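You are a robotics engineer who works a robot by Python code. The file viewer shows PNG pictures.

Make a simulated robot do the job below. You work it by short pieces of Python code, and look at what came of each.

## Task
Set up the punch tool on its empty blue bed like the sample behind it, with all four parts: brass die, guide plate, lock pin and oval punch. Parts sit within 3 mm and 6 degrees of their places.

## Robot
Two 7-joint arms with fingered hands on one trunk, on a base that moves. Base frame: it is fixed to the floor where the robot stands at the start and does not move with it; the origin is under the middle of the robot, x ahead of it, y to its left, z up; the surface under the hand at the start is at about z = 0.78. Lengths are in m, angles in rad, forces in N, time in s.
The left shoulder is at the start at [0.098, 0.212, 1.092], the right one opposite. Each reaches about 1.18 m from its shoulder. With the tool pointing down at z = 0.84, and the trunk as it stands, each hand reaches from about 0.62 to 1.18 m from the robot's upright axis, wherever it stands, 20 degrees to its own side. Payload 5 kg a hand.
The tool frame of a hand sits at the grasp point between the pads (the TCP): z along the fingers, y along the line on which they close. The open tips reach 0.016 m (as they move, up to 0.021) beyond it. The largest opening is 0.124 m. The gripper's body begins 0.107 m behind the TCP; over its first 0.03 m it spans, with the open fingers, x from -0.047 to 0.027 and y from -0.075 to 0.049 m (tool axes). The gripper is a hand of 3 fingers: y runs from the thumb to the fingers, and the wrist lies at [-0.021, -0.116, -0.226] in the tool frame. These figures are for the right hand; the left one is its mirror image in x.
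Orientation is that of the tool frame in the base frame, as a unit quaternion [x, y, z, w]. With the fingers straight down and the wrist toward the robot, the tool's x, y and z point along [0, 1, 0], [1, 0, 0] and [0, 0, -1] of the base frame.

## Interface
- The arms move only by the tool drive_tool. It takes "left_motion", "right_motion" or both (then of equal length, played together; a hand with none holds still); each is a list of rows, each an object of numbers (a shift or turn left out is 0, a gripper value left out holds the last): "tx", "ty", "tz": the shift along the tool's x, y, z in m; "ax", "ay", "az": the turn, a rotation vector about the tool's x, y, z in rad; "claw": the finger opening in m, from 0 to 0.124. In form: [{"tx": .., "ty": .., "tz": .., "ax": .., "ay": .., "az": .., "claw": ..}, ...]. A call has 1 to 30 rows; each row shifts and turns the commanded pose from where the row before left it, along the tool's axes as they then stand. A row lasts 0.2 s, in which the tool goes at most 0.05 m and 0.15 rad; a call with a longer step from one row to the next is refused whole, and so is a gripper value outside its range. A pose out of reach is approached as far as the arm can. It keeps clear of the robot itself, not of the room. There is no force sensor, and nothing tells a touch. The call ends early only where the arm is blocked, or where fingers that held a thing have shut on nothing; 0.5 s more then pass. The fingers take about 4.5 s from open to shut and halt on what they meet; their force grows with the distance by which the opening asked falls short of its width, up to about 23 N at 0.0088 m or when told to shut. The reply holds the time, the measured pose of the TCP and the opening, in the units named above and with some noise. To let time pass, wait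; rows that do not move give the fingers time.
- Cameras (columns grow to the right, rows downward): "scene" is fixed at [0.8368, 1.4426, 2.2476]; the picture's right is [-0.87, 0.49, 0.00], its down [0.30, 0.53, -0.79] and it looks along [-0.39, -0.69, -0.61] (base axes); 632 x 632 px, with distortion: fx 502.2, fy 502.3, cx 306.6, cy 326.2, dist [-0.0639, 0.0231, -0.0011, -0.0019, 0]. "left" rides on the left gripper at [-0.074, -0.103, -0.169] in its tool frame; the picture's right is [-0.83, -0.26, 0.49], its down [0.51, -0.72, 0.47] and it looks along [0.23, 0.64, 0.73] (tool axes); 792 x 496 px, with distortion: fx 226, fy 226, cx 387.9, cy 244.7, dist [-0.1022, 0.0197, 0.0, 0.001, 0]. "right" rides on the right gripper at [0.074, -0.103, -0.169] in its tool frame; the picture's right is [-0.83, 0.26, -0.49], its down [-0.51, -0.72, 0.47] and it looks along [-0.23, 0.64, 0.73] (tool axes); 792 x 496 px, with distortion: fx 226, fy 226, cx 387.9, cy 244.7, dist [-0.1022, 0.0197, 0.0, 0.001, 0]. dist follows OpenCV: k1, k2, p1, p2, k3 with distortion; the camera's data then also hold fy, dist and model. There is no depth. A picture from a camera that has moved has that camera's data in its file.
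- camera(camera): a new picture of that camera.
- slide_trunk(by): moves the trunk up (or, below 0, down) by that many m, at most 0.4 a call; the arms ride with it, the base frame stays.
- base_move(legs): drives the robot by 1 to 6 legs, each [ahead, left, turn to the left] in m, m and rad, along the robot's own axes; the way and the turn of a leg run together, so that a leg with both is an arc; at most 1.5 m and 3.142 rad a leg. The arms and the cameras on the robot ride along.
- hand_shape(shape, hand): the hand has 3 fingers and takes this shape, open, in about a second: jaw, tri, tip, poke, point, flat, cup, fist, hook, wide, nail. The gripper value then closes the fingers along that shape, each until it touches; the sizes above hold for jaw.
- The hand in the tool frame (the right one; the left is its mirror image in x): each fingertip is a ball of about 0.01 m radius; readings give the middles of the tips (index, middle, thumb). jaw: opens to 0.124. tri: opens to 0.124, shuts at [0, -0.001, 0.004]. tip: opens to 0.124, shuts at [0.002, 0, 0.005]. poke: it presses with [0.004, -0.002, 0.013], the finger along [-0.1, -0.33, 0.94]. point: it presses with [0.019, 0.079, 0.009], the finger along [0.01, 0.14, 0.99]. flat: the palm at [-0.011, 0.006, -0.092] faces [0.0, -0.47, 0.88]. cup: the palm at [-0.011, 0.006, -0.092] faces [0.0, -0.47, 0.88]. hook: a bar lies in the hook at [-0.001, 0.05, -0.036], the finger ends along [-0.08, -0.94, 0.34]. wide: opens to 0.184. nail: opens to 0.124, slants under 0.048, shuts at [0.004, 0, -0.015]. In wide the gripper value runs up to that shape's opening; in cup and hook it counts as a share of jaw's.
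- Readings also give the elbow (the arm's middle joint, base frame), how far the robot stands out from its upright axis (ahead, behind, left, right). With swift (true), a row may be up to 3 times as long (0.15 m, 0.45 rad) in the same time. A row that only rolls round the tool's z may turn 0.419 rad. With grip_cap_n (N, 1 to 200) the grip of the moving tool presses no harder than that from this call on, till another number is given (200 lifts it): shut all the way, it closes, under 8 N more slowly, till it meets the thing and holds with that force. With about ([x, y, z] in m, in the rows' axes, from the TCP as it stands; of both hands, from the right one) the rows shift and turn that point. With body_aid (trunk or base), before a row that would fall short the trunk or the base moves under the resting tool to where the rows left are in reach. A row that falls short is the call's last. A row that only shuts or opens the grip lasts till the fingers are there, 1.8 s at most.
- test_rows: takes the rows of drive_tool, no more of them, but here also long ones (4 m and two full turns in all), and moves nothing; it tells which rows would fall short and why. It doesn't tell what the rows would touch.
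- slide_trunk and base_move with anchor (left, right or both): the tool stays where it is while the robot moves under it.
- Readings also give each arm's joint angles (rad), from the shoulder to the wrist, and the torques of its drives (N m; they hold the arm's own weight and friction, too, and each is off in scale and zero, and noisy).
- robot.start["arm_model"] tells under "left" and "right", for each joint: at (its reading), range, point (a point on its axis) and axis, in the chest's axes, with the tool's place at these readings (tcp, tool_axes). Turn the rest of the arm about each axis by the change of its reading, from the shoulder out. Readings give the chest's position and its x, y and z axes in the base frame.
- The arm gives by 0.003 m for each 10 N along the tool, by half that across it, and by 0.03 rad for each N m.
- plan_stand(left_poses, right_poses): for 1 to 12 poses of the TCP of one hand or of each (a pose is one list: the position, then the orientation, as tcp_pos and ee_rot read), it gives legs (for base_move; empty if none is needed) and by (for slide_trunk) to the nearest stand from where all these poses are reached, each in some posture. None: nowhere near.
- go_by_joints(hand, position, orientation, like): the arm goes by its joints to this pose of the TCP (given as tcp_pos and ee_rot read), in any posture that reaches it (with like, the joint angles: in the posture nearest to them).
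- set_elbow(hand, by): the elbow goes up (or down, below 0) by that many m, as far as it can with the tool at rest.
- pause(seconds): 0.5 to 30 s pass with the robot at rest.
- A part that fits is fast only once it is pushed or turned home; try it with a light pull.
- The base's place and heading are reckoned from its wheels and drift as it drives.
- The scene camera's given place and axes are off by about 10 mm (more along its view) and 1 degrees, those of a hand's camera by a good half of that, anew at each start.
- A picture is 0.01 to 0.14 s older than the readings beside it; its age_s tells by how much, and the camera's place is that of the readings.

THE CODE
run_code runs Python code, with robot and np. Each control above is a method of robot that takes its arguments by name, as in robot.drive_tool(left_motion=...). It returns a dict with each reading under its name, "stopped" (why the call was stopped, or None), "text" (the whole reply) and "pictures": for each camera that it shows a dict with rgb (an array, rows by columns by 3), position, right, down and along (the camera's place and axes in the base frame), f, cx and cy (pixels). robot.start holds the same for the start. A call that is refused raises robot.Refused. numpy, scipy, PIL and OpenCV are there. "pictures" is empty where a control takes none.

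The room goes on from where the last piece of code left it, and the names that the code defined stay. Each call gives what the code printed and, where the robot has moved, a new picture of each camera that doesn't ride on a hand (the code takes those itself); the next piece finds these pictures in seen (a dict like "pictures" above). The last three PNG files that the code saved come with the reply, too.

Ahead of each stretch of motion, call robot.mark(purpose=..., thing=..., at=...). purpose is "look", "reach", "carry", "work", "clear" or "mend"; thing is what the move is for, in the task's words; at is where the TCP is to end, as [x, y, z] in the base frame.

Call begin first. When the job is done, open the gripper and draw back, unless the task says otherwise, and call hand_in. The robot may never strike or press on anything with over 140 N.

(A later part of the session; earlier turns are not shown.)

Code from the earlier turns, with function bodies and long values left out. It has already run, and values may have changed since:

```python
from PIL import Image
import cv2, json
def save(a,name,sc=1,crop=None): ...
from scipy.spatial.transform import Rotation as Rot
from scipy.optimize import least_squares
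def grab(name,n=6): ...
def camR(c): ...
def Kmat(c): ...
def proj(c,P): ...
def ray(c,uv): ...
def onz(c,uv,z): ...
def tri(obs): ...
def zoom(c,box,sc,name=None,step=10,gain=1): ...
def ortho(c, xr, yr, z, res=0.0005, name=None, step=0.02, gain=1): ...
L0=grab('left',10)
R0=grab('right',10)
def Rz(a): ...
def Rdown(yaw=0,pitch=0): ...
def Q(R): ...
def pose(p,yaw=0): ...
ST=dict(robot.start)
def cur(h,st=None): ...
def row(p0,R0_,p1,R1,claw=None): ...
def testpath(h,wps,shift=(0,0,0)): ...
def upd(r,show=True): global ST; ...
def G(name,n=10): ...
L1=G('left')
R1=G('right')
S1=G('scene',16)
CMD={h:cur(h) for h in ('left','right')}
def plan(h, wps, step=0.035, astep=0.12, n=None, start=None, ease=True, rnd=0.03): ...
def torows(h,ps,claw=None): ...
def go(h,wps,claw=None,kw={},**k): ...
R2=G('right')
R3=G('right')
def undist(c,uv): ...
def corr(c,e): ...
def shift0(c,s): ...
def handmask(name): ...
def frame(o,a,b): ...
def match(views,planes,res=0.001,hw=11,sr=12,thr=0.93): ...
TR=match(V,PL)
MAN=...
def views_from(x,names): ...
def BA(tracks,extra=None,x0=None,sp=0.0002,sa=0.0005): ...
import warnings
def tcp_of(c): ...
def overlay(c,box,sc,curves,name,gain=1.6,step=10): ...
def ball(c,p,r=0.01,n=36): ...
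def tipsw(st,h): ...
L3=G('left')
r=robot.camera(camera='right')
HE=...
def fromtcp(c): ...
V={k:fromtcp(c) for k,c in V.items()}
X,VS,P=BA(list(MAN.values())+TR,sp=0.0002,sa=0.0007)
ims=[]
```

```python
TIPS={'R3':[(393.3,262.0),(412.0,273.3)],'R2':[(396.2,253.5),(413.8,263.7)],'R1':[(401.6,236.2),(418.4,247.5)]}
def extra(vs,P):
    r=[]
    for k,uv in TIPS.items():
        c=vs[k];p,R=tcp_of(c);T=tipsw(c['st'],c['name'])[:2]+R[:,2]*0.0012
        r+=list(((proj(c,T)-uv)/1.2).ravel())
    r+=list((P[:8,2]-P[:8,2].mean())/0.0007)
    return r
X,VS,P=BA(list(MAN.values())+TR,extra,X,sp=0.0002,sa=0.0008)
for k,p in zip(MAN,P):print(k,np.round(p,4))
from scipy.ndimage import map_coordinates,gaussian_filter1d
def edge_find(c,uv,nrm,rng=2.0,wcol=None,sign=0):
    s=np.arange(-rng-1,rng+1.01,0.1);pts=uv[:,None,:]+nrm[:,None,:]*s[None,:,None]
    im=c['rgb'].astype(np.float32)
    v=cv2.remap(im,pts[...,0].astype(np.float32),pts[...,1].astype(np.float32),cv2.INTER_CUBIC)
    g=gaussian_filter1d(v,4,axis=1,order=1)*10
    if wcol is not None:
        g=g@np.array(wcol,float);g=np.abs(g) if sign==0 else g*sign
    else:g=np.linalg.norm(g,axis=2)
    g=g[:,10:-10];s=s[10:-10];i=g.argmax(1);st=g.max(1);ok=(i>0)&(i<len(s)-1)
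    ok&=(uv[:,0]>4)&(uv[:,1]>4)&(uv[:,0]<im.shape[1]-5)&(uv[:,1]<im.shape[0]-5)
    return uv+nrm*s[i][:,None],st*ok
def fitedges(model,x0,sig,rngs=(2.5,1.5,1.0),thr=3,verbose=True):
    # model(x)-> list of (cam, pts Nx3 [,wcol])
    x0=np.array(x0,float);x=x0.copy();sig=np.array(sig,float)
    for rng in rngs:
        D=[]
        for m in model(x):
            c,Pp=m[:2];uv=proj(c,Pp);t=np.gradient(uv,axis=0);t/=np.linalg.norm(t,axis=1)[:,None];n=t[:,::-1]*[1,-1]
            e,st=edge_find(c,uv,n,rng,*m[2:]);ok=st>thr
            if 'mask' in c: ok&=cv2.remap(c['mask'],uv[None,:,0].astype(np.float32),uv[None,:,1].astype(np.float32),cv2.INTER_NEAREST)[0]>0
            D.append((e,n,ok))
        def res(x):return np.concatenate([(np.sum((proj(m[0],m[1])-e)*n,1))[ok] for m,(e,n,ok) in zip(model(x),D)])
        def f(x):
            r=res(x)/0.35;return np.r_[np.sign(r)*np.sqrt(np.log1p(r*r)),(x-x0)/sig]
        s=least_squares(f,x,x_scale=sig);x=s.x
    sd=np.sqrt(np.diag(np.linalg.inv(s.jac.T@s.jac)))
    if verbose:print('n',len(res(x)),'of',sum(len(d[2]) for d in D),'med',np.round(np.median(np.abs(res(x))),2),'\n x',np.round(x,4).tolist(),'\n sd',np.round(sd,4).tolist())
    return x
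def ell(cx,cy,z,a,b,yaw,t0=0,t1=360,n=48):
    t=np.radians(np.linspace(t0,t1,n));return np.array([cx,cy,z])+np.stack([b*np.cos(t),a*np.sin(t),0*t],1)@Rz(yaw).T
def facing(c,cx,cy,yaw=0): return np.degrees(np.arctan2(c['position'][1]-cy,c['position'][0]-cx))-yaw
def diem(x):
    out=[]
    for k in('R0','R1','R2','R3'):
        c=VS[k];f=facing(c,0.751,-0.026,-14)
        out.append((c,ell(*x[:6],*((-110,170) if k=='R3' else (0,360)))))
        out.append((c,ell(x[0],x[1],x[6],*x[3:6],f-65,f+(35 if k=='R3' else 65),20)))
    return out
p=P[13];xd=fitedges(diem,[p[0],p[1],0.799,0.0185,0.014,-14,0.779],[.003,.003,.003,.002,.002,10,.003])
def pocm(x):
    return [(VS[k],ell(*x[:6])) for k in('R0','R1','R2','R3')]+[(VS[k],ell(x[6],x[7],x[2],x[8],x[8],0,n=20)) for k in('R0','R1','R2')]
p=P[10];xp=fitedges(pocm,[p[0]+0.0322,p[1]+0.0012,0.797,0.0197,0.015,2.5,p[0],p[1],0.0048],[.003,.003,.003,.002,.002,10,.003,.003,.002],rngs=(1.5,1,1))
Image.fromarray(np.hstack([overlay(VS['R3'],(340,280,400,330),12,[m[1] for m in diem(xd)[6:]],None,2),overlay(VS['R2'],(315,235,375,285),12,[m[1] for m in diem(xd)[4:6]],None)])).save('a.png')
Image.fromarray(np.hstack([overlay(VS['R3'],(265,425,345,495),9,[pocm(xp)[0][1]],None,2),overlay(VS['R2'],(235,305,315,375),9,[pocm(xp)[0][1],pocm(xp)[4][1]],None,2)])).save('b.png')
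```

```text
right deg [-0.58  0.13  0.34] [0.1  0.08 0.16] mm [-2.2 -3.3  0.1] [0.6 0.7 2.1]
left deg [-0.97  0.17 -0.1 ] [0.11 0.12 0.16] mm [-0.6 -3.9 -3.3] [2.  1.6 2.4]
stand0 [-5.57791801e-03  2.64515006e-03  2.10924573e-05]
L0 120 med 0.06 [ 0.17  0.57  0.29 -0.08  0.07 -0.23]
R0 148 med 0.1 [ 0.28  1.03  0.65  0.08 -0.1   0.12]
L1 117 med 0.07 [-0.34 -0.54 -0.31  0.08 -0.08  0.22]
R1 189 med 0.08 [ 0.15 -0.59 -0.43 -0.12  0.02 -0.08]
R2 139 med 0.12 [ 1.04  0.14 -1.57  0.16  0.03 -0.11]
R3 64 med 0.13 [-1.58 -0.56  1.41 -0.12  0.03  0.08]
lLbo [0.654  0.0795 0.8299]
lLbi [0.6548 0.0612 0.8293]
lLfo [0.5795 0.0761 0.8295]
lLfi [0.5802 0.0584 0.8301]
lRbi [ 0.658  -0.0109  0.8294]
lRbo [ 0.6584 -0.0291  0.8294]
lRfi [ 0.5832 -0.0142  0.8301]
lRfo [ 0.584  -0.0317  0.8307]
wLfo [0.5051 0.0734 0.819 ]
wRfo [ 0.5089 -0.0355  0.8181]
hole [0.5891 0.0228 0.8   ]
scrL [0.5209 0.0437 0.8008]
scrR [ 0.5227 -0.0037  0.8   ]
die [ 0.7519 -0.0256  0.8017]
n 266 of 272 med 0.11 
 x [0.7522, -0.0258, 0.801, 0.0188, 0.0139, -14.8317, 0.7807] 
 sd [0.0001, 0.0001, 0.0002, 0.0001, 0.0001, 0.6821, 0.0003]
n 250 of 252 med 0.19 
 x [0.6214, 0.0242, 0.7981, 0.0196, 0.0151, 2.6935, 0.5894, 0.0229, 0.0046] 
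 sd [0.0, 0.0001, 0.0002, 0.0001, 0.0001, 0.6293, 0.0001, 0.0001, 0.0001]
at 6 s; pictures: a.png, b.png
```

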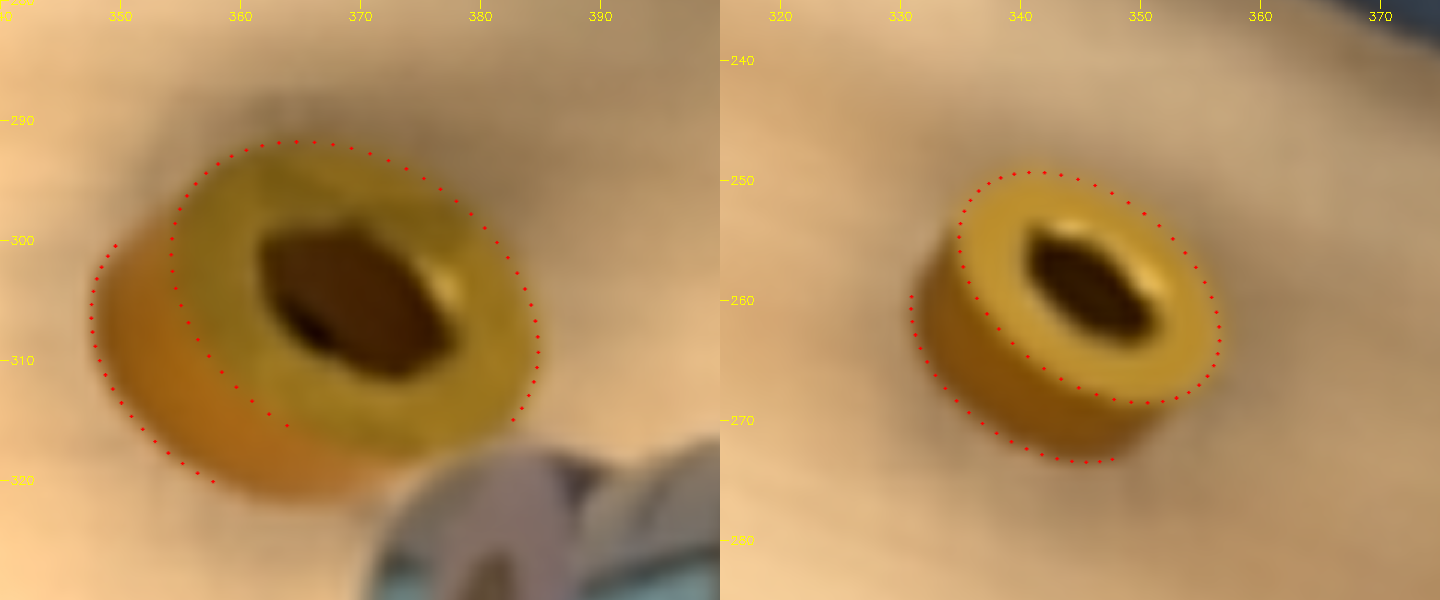

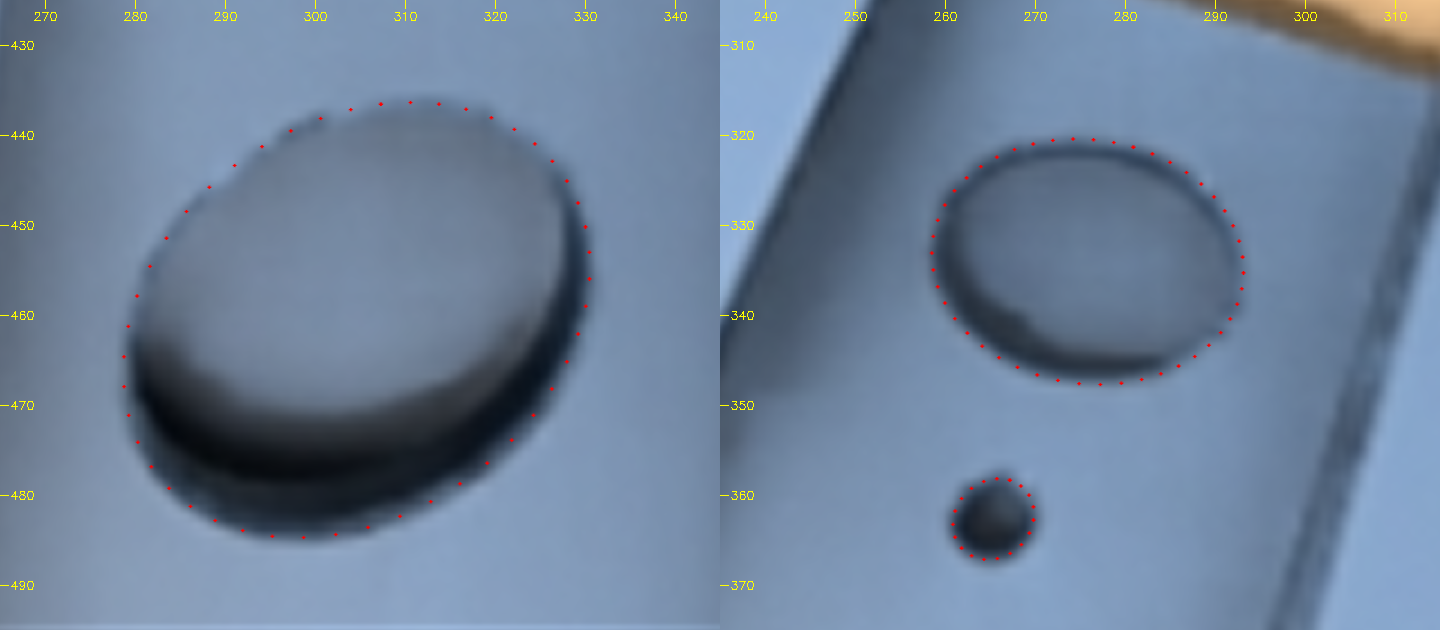

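```python
def sync(h): CMD[h]=cur(h)
def GG(name,key,n=10):
    c=fromtcp(G(name,n));V[key]=c
    VS[key]=corr(c,X[:6] if name=='right' else X[6:12]);return VS[key]
Rg=Rdown(-14.8);pg=np.array([0.7522,-0.0258,0.801])-Rg@[-0.0037,0,0]
robot.mark(purpose='reach',thing='brass die',at=list(map(float,pg)))
sync('right')
r=go('right',[(pg+[0,0,0.02],Rg),(pg,Rg)],claw=0.04,step=0.02)
c=GG('right','R4')
overlay(c,(350,240,440,340),10,[m[1] for m in diem(xd)[6:]],'a.png',2);
```

```text
stopped: None t 6.9
left [0.4901 0.5563 1.0902] rot [ 0.    0.   -0.16] w 0.1236 elbow [0.1171, 0.7016, 0.9787]
right [ 0.7541 -0.0198  0.8015] rot [ -0.24   0.08 -15.21] w 0.0402 elbow [0.3406, -0.3307, 0.9691]
4 rows; err mm [1.  2.4 0.5] deg [-0.23  0.11 -0.41] tips [[0.0077, 0.0307, 0.0051], [-0.0151, 0.0295, 0.0048], [0.0003, -0.0311, 0.0026]]
at 7 s; pictures: scene, a.png
```

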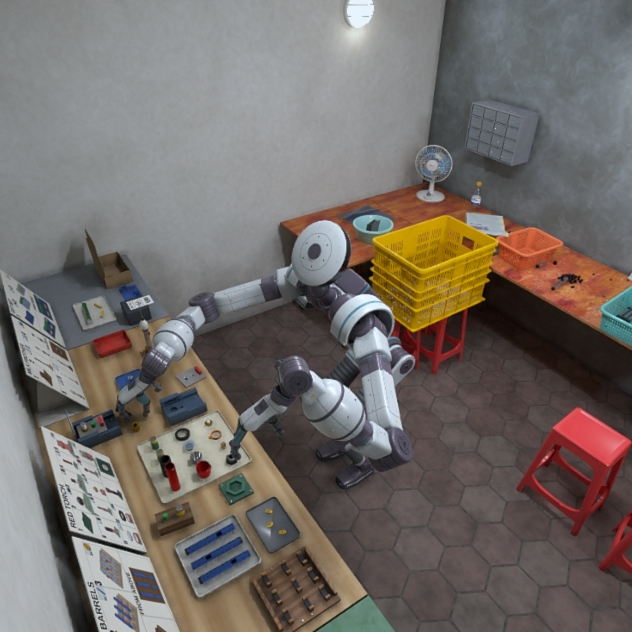

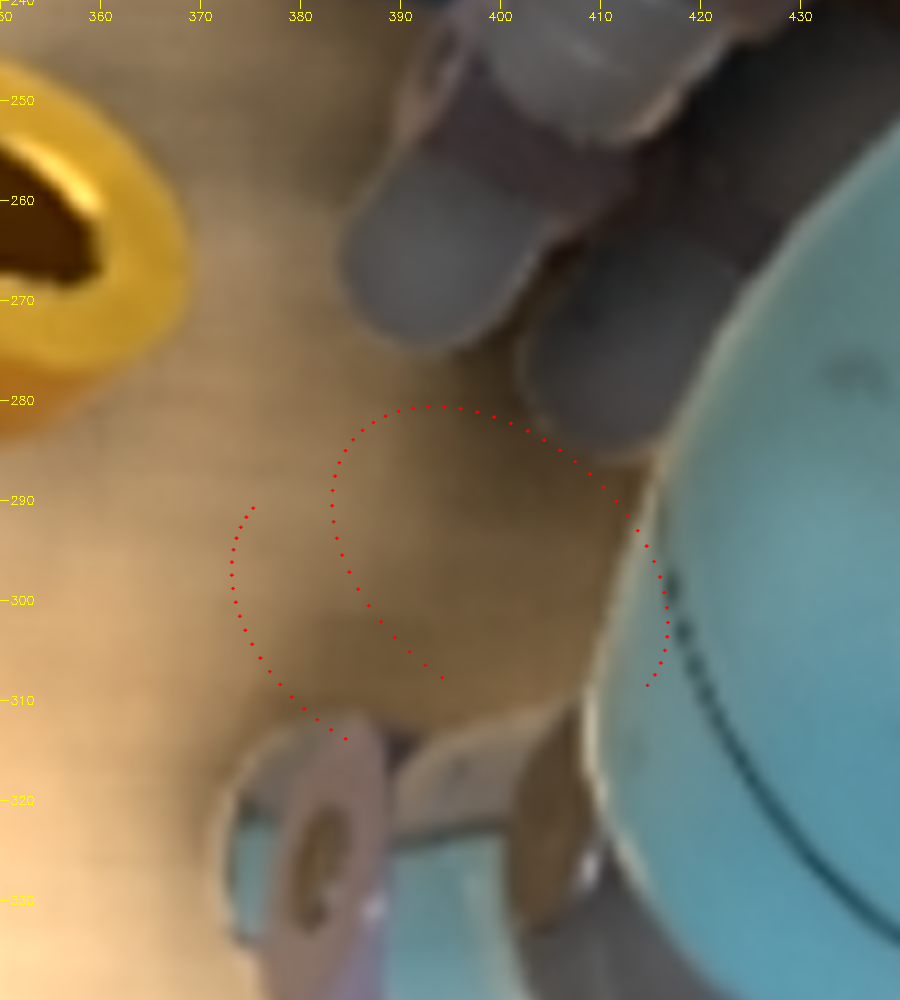

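```python
print(r['text'])
save(c['rgb'],'r.png',2)
S4=G('scene',16)
Image.fromarray(np.hstack([zoom(S1,(95,370,175,450),10,gain=1.4),zoom(S4,(95,370,175,450),10,gain=1.4)])).save('b.png')
zoom(c,(300,215,440,350),7,'a.png',gain=1.7);
```

```text
time_s: 6.9
left_tcp_pos: [0.4901, 0.5563, 1.0902]
left_ee_rot: [0.708, 0.706, 0.0, 0.0]
left_gripper_width: 0.1236
left_shape: jaw
left_fingertips: [[-0.0093, 0.0705, 0.004], [0.0154, 0.071, 0.0047], [0.0, -0.0726, 0.0019]]
left_joint angles: [1.529, 1.087, -0.122, 1.913, 1.169, -1.866, 0.374]
left_joint torques: [37.43, 13.04, 11.13, 2.65, -0.4, 0.9, -0.05]
left_elbow: [0.1171, 0.7016, 0.9787]
right_tcp_pos: [0.7541, -0.0198, 0.8015]
right_ee_rot: [0.794, 0.607, -0.002, 0.001]
right_gripper_width: 0.0402
right_shape: jaw
right_fingertips: [[0.0077, 0.0307, 0.0051], [-0.0151, 0.0295, 0.0048], [0.0003, -0.0311, 0.0026]]
right_joint angles: [1.887, 0.476, -1.225, 1.449, -2.463, 1.463, -1.993]
right_joint torques: [36.14, -0.29, 28.1, 8.4, -1.95, -0.84, -0.25]
right_elbow: [0.3406, -0.3307, 0.9691]
right joints allow a turn about the tool's z of: [1.92, -0.873]
trunk travel left (down, up): [-0.281, 0.283]
robot x, y, heading: [-0.1848, 0.0688, 0.002]
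stands out: [1.01, 0.297, 0.725, 0.494]
chest position: [-0.101, 0.0704, 1.1029]
chest axes: [[0.8098, -0.0013, -0.5867], [0.0016, 1.0, 0.0], [0.5867, -0.001, 0.8098]]
at 7 s; pictures: r.png, b.png, a.png
```

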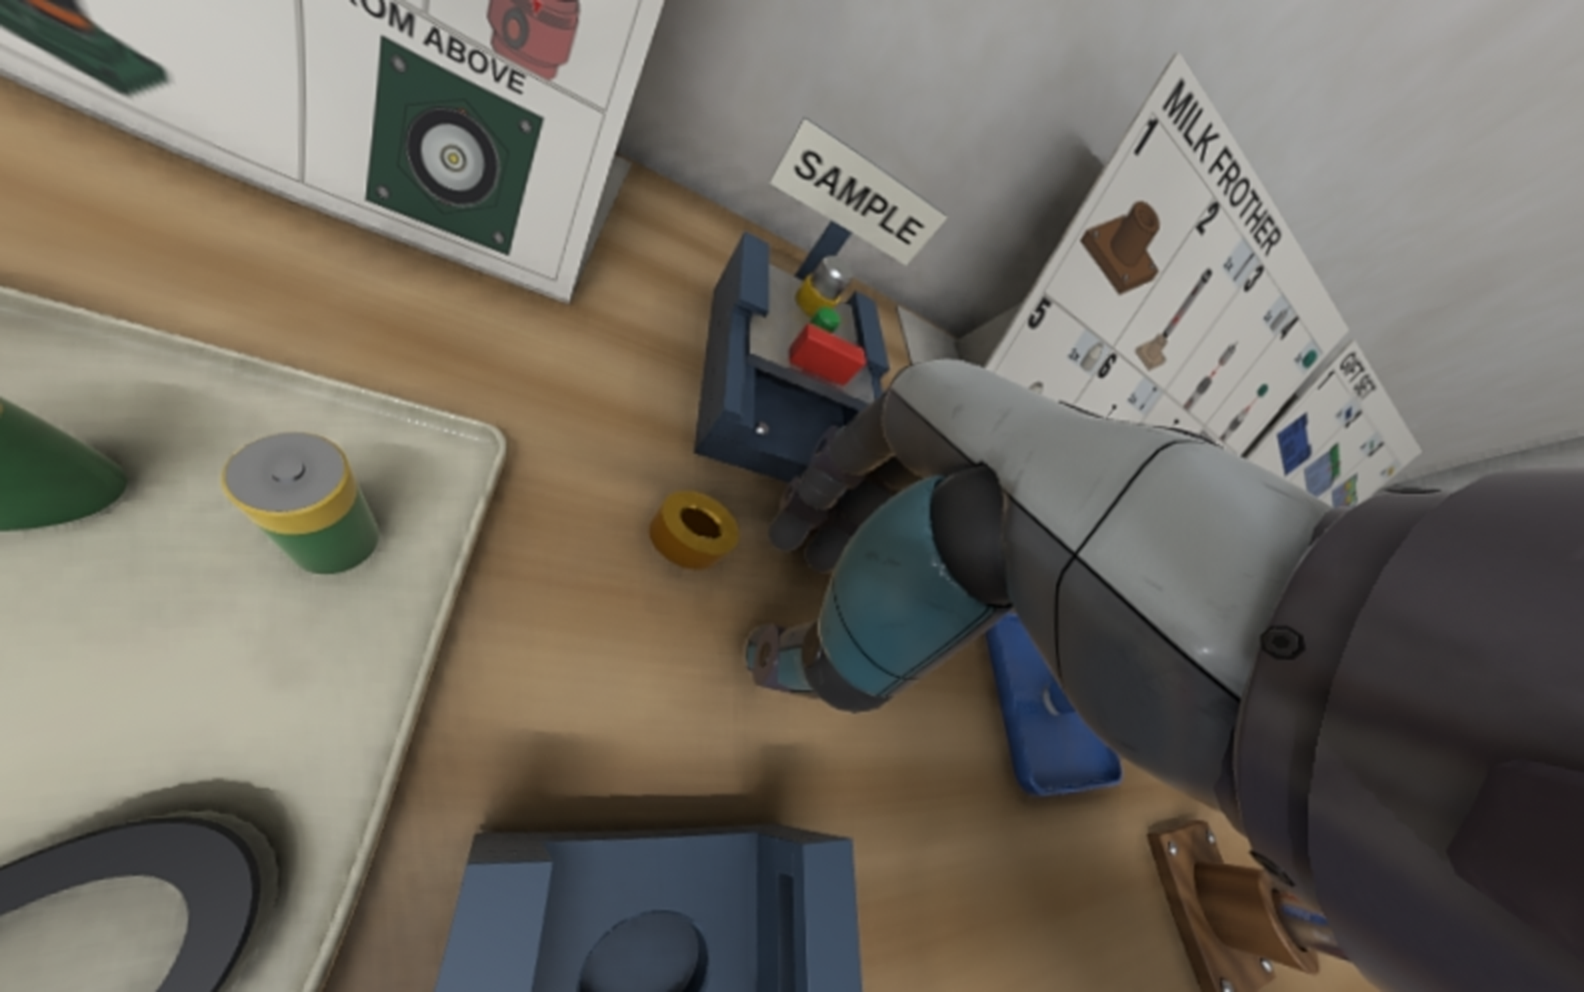

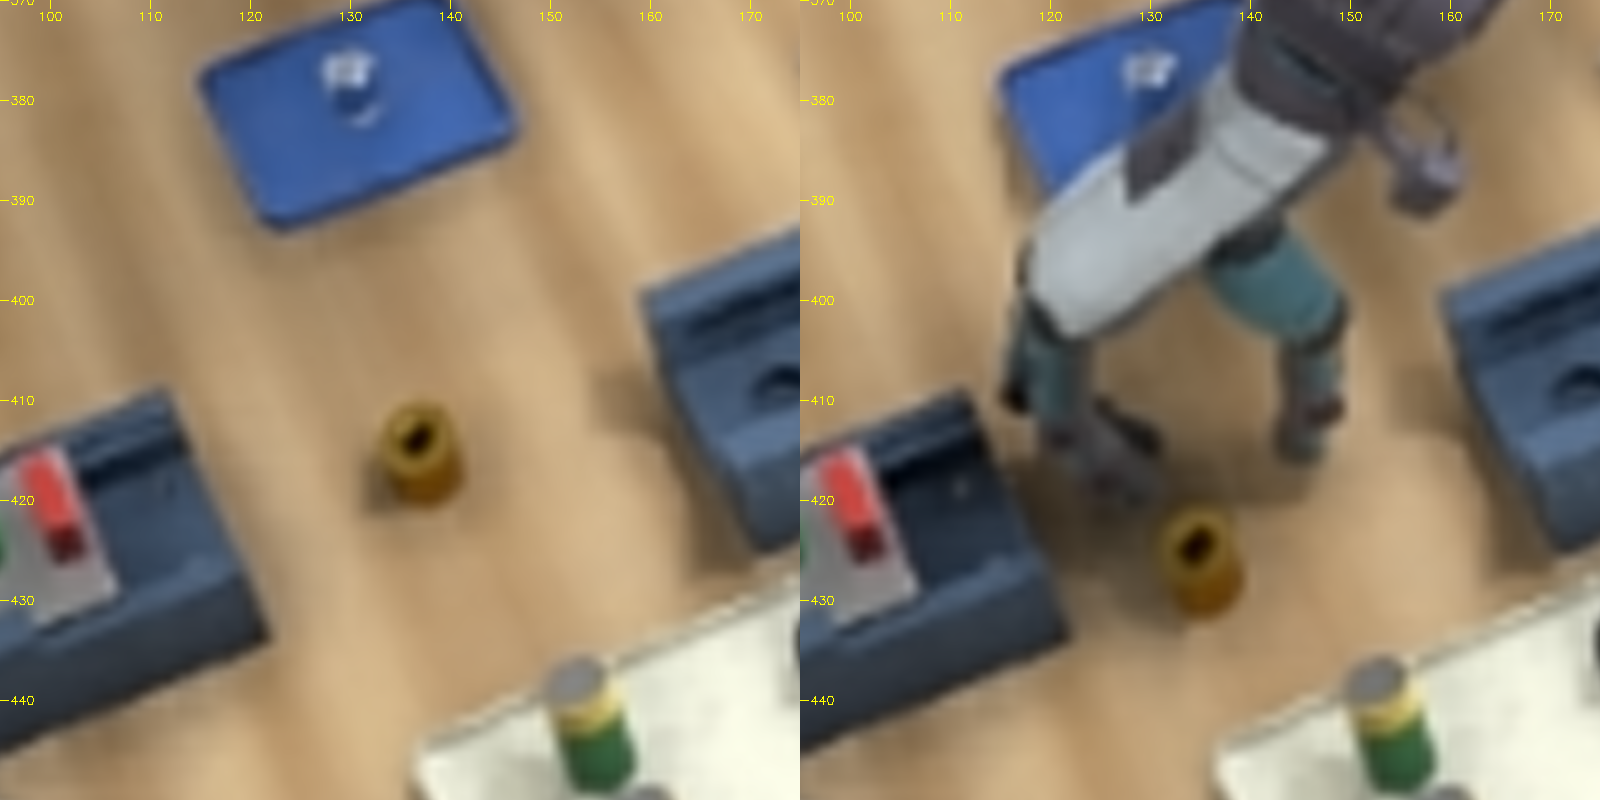

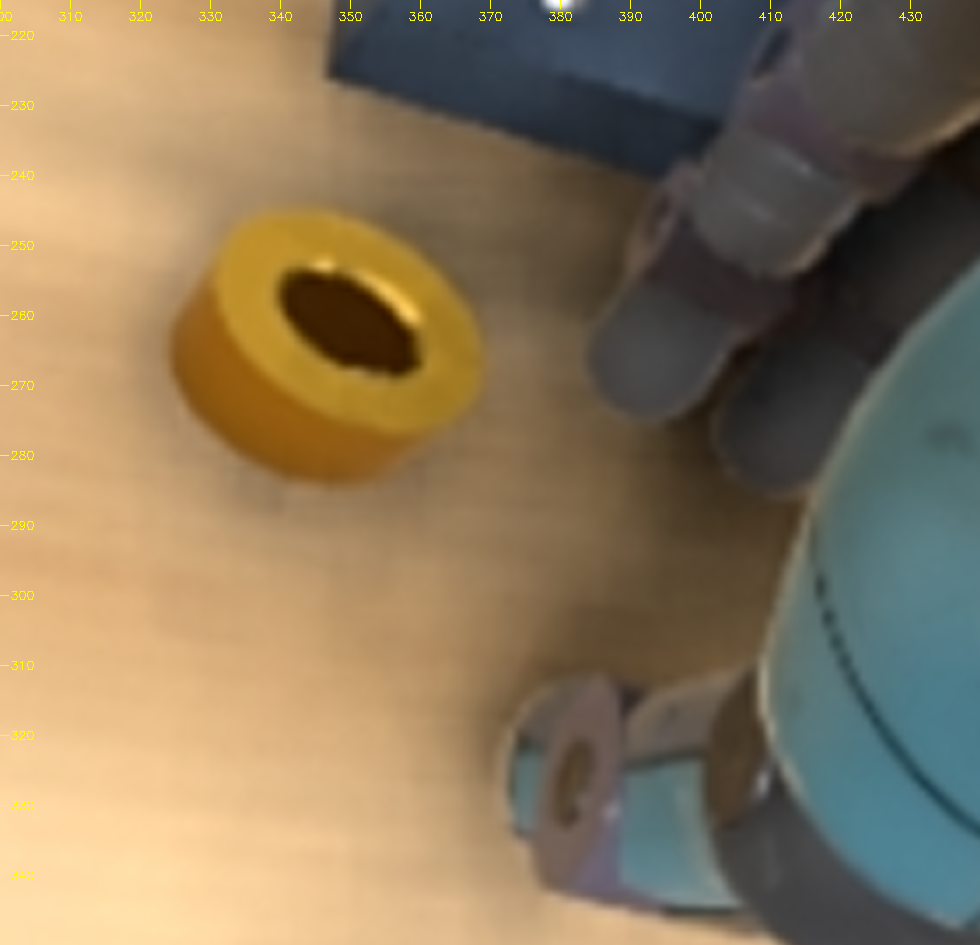

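```python
c=VS['R4']
p=onz(c,(350,260.7),0.801)
def diem4(x):
    f=facing(c,p[0],p[1],-14)
    return [(c,ell(*x[:6])),(c,ell(x[0],x[1],x[6],*x[3:6],f-65,f+65,20))]
xd4=fitedges(diem4,[p[0],p[1],0.801,0.0188,0.0139,-14,0.7807],[.003,.003,.0002,.002,.002,10,.003])
overlay(c,(300,215,440,350),7,[m[1] for m in diem4(xd4)],'a.png');
print('sample front left bottom',tri([(VS['R4'],(346.7,226)),(VS['R3'],(326,244.2)),(VS['R0'],(250.5,253)),(VS['L0'],(618.5,168))]))
# scene camera on known points
SP=[(xd[:3],(136.7,413.7)),(xd4[:3],(134.6,424.4)),(P[5],(159,399)),(P[7],(177,392.2)),(P[10],(181.4,406.7)),(P[9],(195,386.5)),(P[12],(195,396))]
e=least_squares(lambda e:np.r_[np.concatenate([proj(corr(S1,e),a)-b for a,b in SP])/0.3,e/([0.017]*3+[0.01]*3)],np.zeros(6));ES=e.x;print(ES,np.round(e.fun,1))
Sc=corr(S4,ES)
k=tri([(c,(394.5,245.5)),(Sc,(121,413.5))]);pt,Rt=cur('right');print(k,Rt.T@(k[0]-pt))
T=tipsw(ST,'right')
grid=np.array([pt+Rt@[0.008,y,z] for y in np.arange(0.03,0.091,0.01) for z in np.arange(-0.06,0.011,0.01)])
overlay(Sc,(105,385,160,435),20,[ball(Sc,t) for t in T]+[(grid,1)],'b.png',2.2);
```

```text
n 67 of 68 med 0.1 
 x [0.7741, 0.0268, 0.801, 0.0186, 0.014, -13.5239, 0.7805] 
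 sd [0.0001, 0.0001, 0.0002, 0.0001, 0.0001, 0.8465, 0.0004]
sample front left bottom (array([0.8262483 , 0.02737688, 0.77996255]), [array([1.9, 0.2]), array([-0.3, -0. ]), array([-0.4, -0.2]), array([-0.5,  0.4])])
[-0.00160064  0.0039294   0.0039206   0.00015909  0.00018584  0.00236916] [ 0.2 -0.8  0.5  0.8 -0.6  0.4 -0.4 -1.4 -0.2 -0.8  0.1  1.2  0.4  0.6
 -0.1  0.2  0.2  0.   0.   0.2]
(array([ 0.80197953, -0.01980247,  0.81997092]), [array([11.3, -5.3]), array([2.2, 2.4])]) [ 0.01247405  0.04618844 -0.01856476]
at 7 s; pictures: a.png, b.png
```

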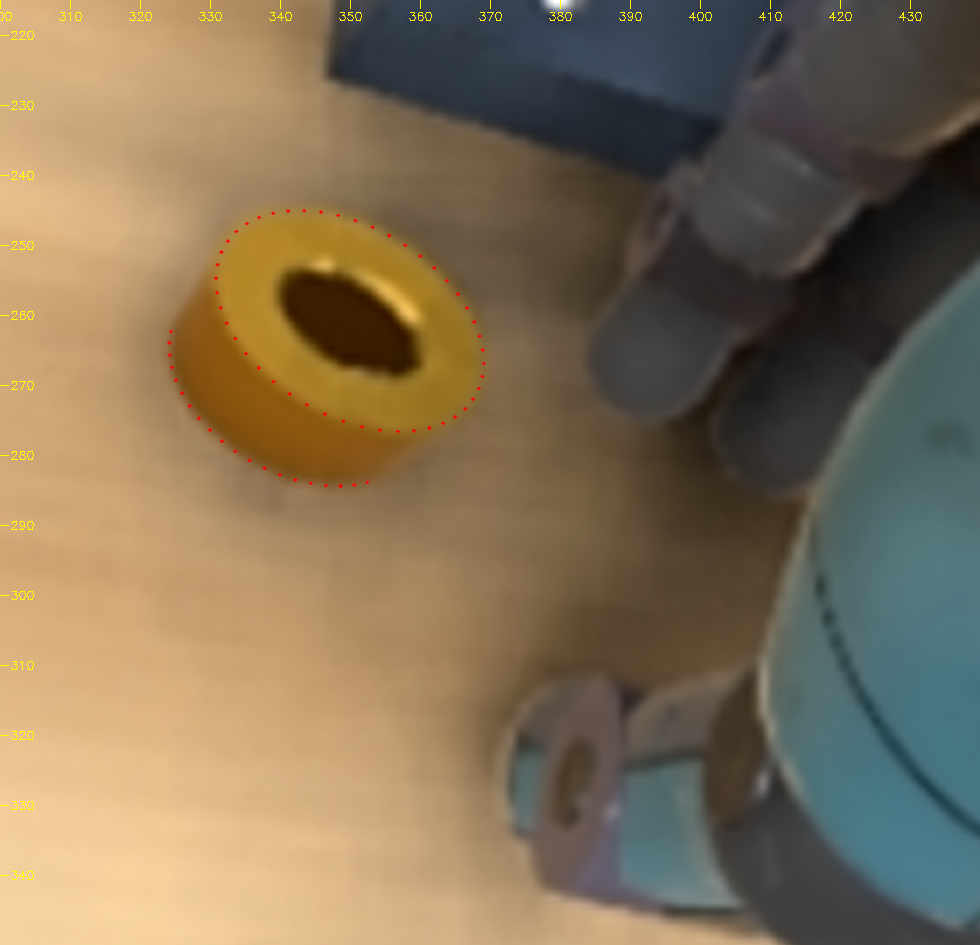

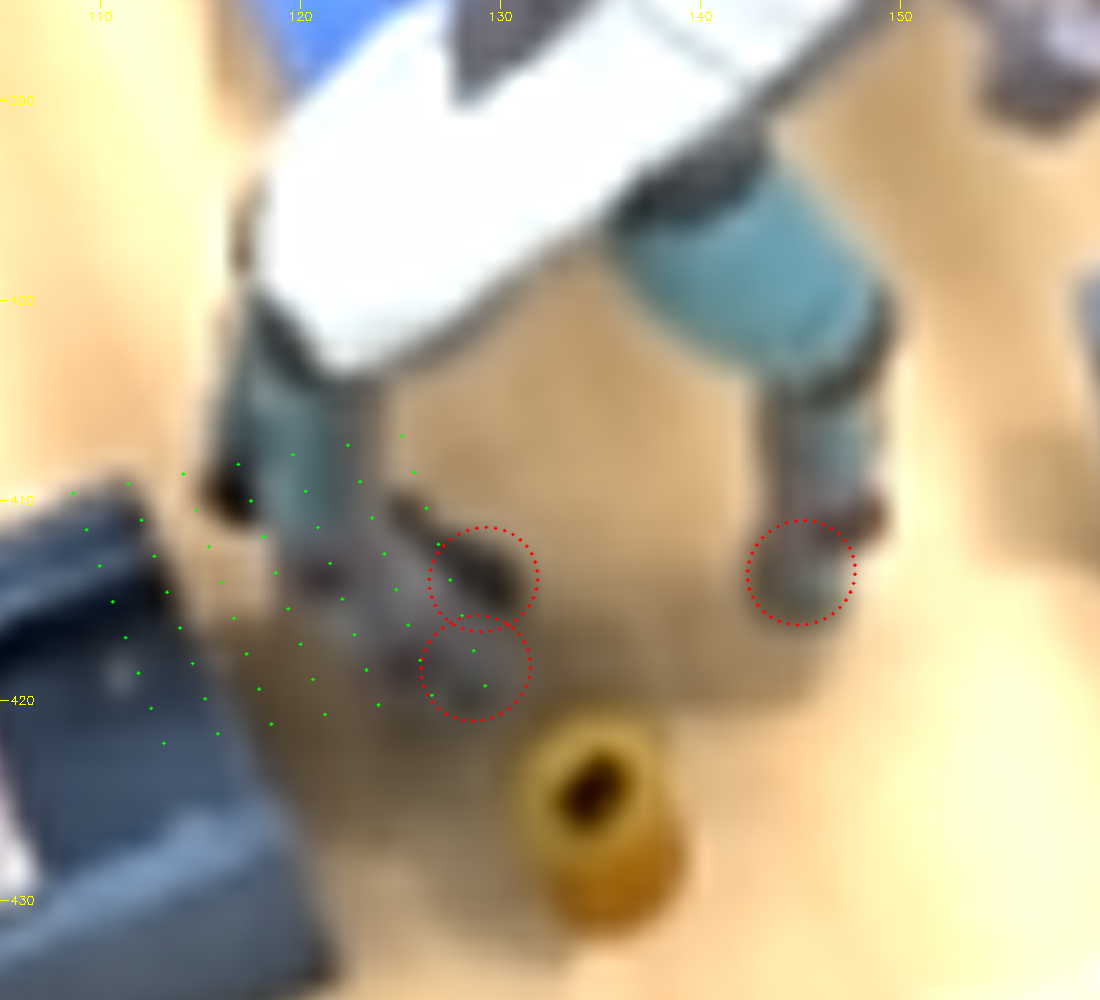

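```python
for a,b in[((394.5,245.5),(125.3,418.2)),((412.5,218),(121,413.5))]:
    k=tri([(c,a),(Sc,b)]);print(k,Rt.T@(k[0]-pt))
    d=Rt.T@ray(c,a);o=Rt.T@(c['position']-pt)
    for xx in(0.016,0.018,0.02):print('  ',o+d*(xx-o[0])/d[0])
zoom(c,(335,105,455,290),7,'a.png',gain=2.0);
print(onz(c,(346.7,226),0.7805),onz(c,(395,240.5),0.7805))
```

```text
(array([ 0.79760407, -0.01207957,  0.81185365]), [array([ 0.1, -0. ]), array([0., 0.])]) [ 0.01881462  0.03994742 -0.01047003]
   [ 0.016       0.04681064 -0.00256327]
   [ 0.018       0.04199924 -0.00800573]
   [ 0.02        0.03718784 -0.01344819]
(array([ 0.80691422, -0.00956896,  0.84590768]), [array([-0.3,  0.1]), array([-0. , -0.1])]) [ 0.02352947  0.0482445  -0.04455211]
   [ 0.016       0.06865449 -0.02775337]
   [ 0.018       0.0631325  -0.03237639]
   [ 0.02        0.05761051 -0.0369994 ]
[0.82530825 0.0296245  0.7805    ] [ 0.82847053 -0.03106412  0.7805    ]
at 7 s; pictures: a.png
```

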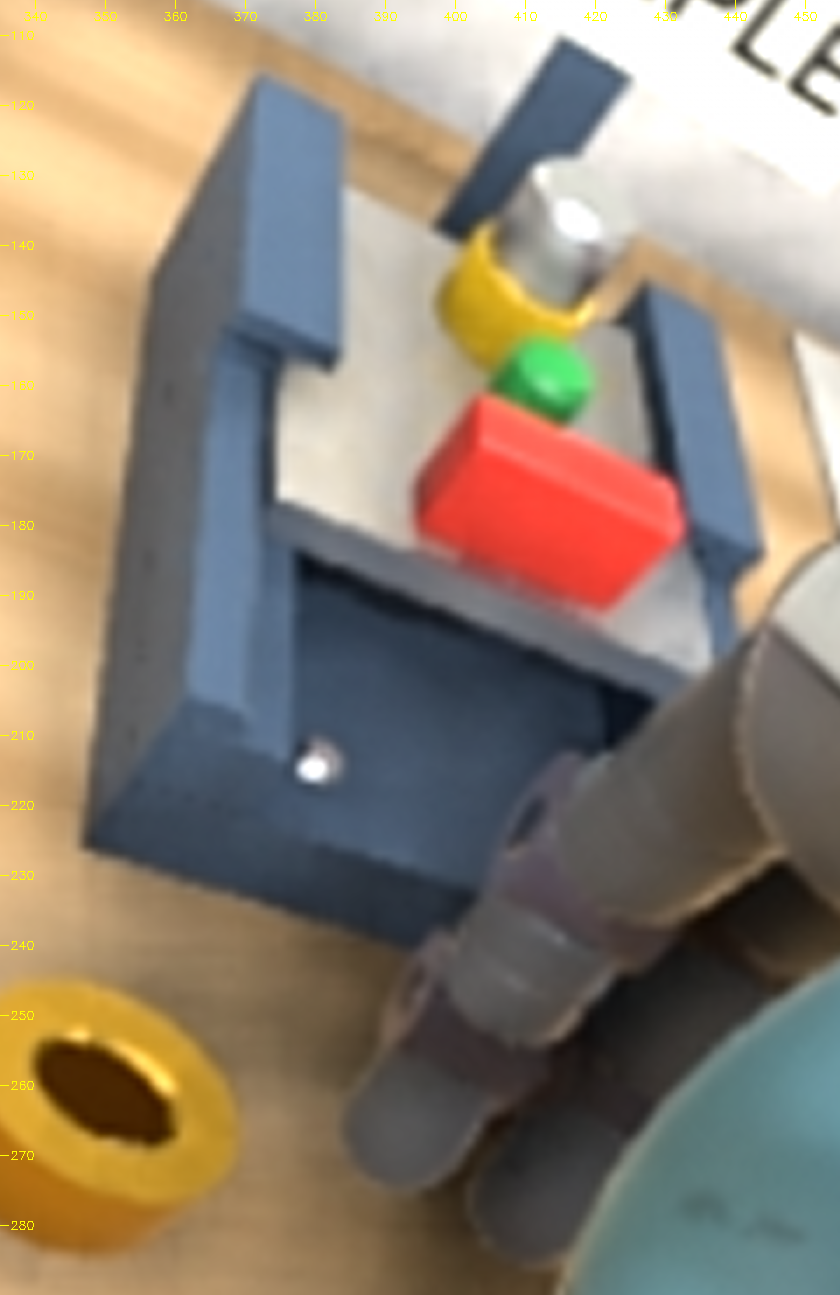

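```python
CMD['right']=(CMD['right'][0]+[0.0007,0.001,0.0002],cur('right')[1])
Ry=Rdown(-14);Rg=Rdown(-14,-5);d0=np.array([xd4[0],xd4[1],0.8005])
pg=d0+Ry@[0.0037,-0.005,0]
robot.mark(purpose='mend',thing='brass die',at=list(map(float,pg)))
r=go('right',[(d0+Ry@[-0.028,-0.003,-0.015],Rdown(-14.5,-3)),(d0+Ry@[0.0037,-0.002,-0.014],Rg),(pg,Rg)],step=0.015,rnd=0.01)
c=GG('right','R5')
overlay(c,(350,220,450,340),9,[ell(*xd4[:6])],'a.png',2);
```

```text
stopped: None t 8.5
left [0.4901 0.5563 1.0903] rot [ 0.    0.   -0.16] w 0.1236 elbow [0.1171, 0.7016, 0.9787]
right [0.7694 0.0306 0.7987] rot [ -0.41  -4.96 -14.14] w 0.0401 elbow [0.351, -0.2951, 0.9658]
6 rows; err mm [-0.7 -1.  -1.8] deg [ 0.21 -0.01 -0.14] tips [[0.0077, 0.0307, 0.0051], [-0.0151, 0.0295, 0.0048], [0.0003, -0.0311, 0.0026]]
at 8 s; pictures: scene, a.png
```

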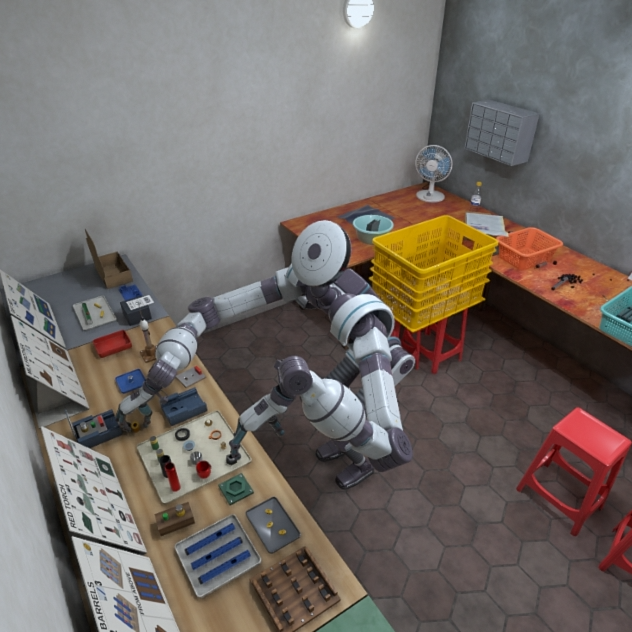

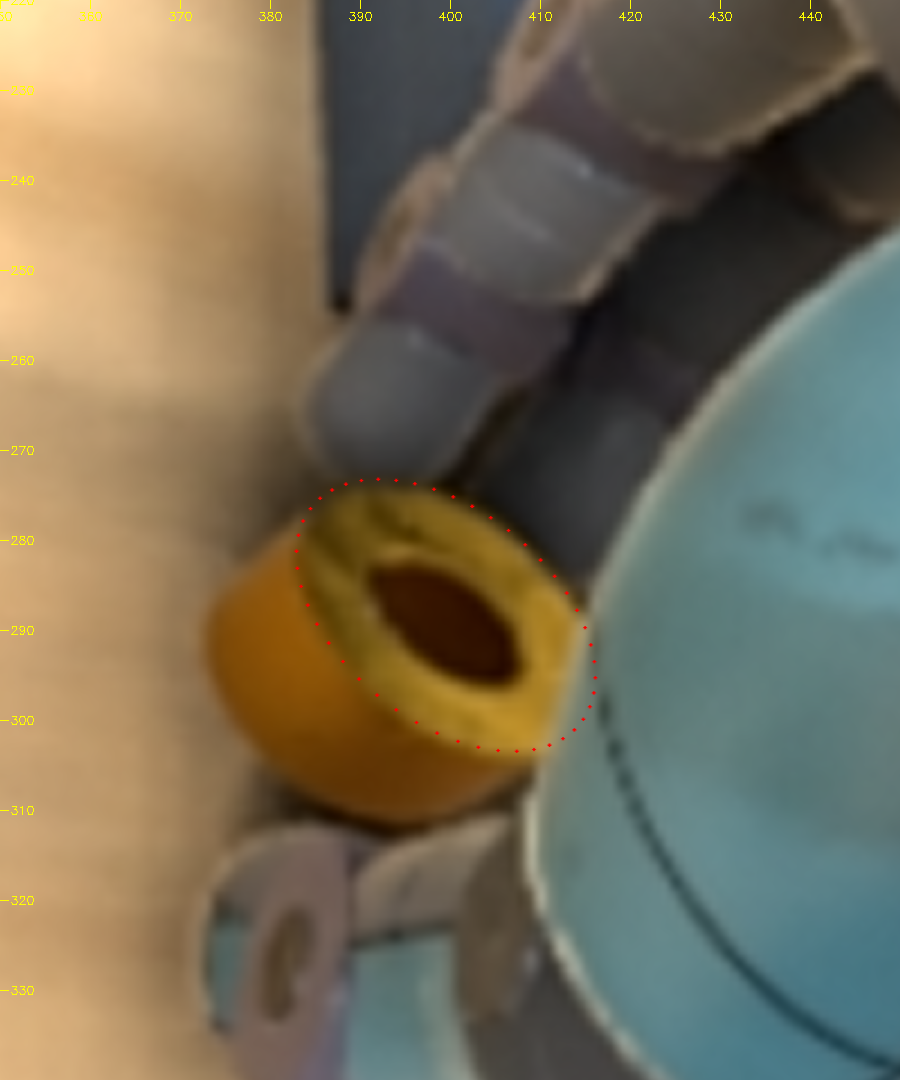

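```python
CMD['right']=(CMD['right'][0]+[0.0005,-0.0009,-0.002],CMD['right'][1])
robot.mark(purpose='reach',thing='brass die',at=[0.771,0.031,0.8005])
r=go('right',[(CMD['right'][0]+[0.0015,0,0.0018],CMD['right'][1])]*2,claw=[0.036,0.0],n=2,kw=dict(grip_cap_n=10)) if False else None
p1=CMD['right'][0]+[0.0015,0,0.0018]
rows=[row(*CMD['right'],p1,CMD['right'][1],0.036),dict(claw=0.0)]
r=upd(robot.drive_tool(right_motion=rows,grip_cap_n=10));CMD['right']=(p1,CMD['right'][1]);print(ST['right_fingertips'])
c=GG('right','R6')
overlay(c,(350,240,450,340),11,[ell(*xd4[:6])],'a.png',2);
```

```text
stopped: None t 10.3
left [0.4902 0.5564 1.0901] rot [ 0.    0.   -0.16] w 0.1236 elbow [0.1171, 0.7016, 0.9787]
right [0.7705 0.0317 0.8018] rot [ -0.41  -4.96 -14.14] w 0.0244 elbow [0.3524, -0.2945, 0.968]
[[0.0087, 0.0207, 0.0048], [-0.0159, 0.022, 0.0038], [-0.0006, -0.02, 0.0032]]
at 10 s; pictures: scene, a.png
```

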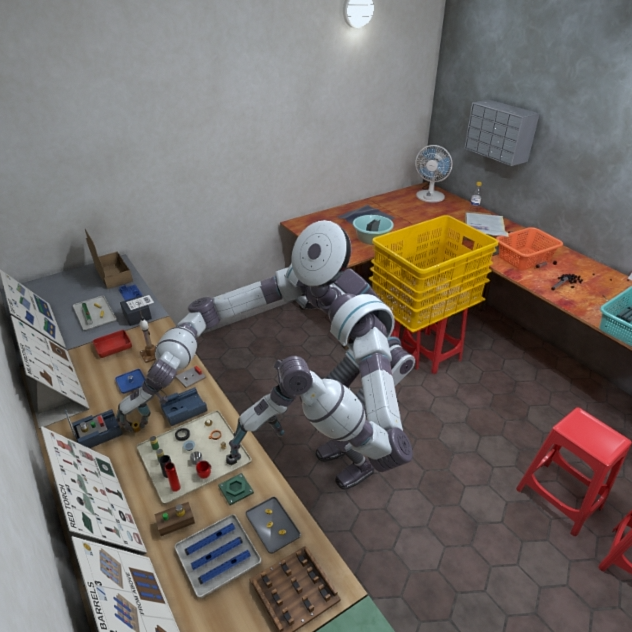

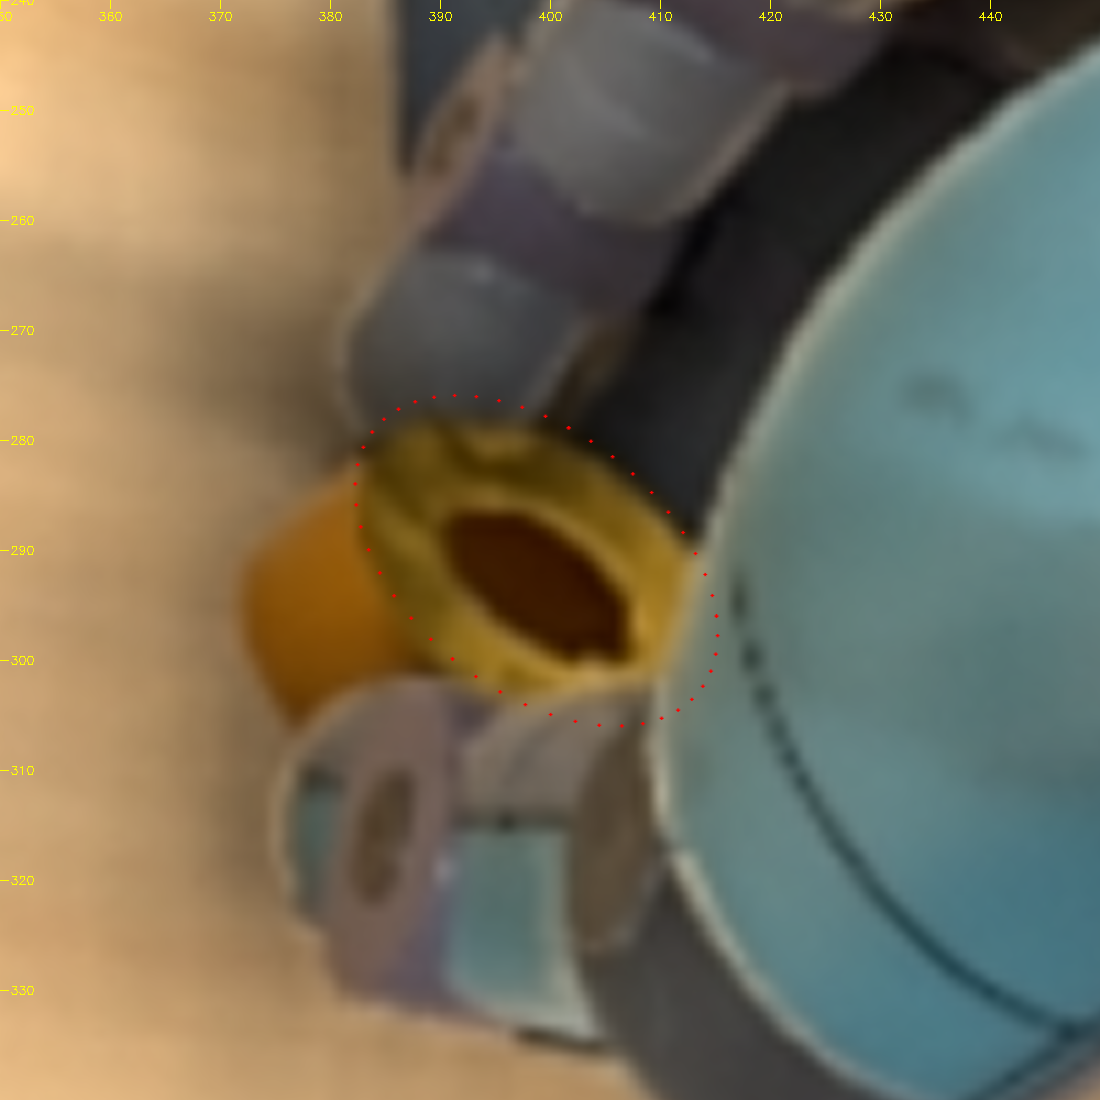

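```python
def seg(a,b,n=12): return np.linspace(a,b,n)
def xf(x,pts): # x: pos(3), tilt x,y (deg), yaw
    R=Rot.from_rotvec([x[3],x[4],0],degrees=True).as_matrix()@Rz(x[5]);return np.array(x[:3])+np.asarray(pts)@R.T
def silang(c,x,a,b,side):
    R=Rot.from_rotvec([x[3],x[4],0],degrees=True).as_matrix()@Rz(x[5]);o=R.T@(c['position']-x[:3]);u,v=o[0]/b,o[1]/a
    return np.degrees(np.arctan2(v,u)+side*np.arccos(1/np.hypot(u,v)))
DA,DB,DH=0.0187,0.01395,0.0203
def diecurves(c,x,hole):
    t=silang(c,x,DA,DB,-1);e=ell(0,0,0,DA,DB,0,t,t,1)[0]
    return [(c,xf(x,ell(0,0,0,DA,DB,0,-42,150,40))),(c,xf(x,ell(0,0,-DH,DA,DB,0,t+8,125,16))),(c,xf(x,seg(e-[0,0,.003],e-[0,0,DH-.002]))),(c,xf(x,ell(hole[0],hole[1],-0.001,hole[2],hole[3],hole[4],n=36)))]
x5=fitedges(lambda x:diecurves(VS['R5'],x[:6],x[6:])+[(VS['R5'],xf(x,ell(0,0,0,DA,DB,0,150,225,16))),(VS['R5'],xf(x,ell(0,0,-DH,DA,DB,0,125,200,16)))],[*xd4[:3],0,0,-13.5,0,0,0.0105,0.006,0],[.002,.002,.0001,.01,.01,5,.001,.001,.002,.002,8],rngs=(1.5,1,1))
HOLE=x5[6:]
x6=fitedges(lambda x:diecurves(VS['R6'],x,HOLE),[xd4[0]-0.002,xd4[1],0.801,0,0,-13.5],[.002,.002,.0003,2,2,5],rngs=(2,1,1))
robot.mark(purpose='carry',thing='brass die',at=[0.62,0.028,0.815])
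r=go('right',[(CMD['right'][0]+[-0.003,0,0.02],CMD['right'][1])],step=0.01)
c=GG('right','R7')
x7=fitedges(lambda x:diecurves(c,x,HOLE),np.r_[x6[:3]+cur('right')[0]-tcp_of(VS['R6'])[0],x6[3:]],[.002,.002,.0005,3,3,5],rngs=(2,1,1))
Image.fromarray(np.hstack([overlay(VS[k],(360,260,425,325),8,[m[1] for m in diecurves(VS[k],x,HOLE)],None,2) for k,x in(('R5',x5),('R6',x6),('R7',x7))])).save('a.png')
```

```text
n 132 of 136 med 0.11 
 x [0.7735, 0.0265, 0.801, 0.0002, 0.0002, -12.8212, -0.0002, -0.0001, 0.0096, 0.0059, -4.844] 
 sd [0.0001, 0.0001, 0.0001, 0.01, 0.01, 0.8725, 0.0001, 0.0002, 0.0002, 0.0001, 1.816]
n 99 of 104 med 0.2 
 x [0.7722, 0.0265, 0.8011, 0.7095, 0.5264, -9.5372] 
 sd [0.0002, 0.0002, 0.0003, 0.4116, 0.5854, 1.1115]
stopped: None t 11.6
left [0.4903 0.5564 1.09  ] rot [ 0.    0.   -0.16] w 0.1236 elbow [0.1171, 0.7016, 0.9787]
right [0.7691 0.0311 0.8215] rot [ -0.41  -4.96 -14.14] w 0.0206 elbow [0.3532, -0.2928, 0.9788]
4 rows; err mm [-0.   0.4  1.2] deg [ 0.21 -0.01 -0.14] tips [[0.0087, 0.0207, 0.0048], [-0.0164, 0.0213, 0.0043], [0.0002, -0.0212, 0.0036]]
n 92 of 104 med 0.25 
 x [0.7699, 0.0265, 0.8208, 0.7845, 1.9292, -10.9086] 
 sd [0.0003, 0.0003, 0.0004, 0.4301, 0.6491, 1.2727]
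at 12 s; pictures: scene, a.png
```

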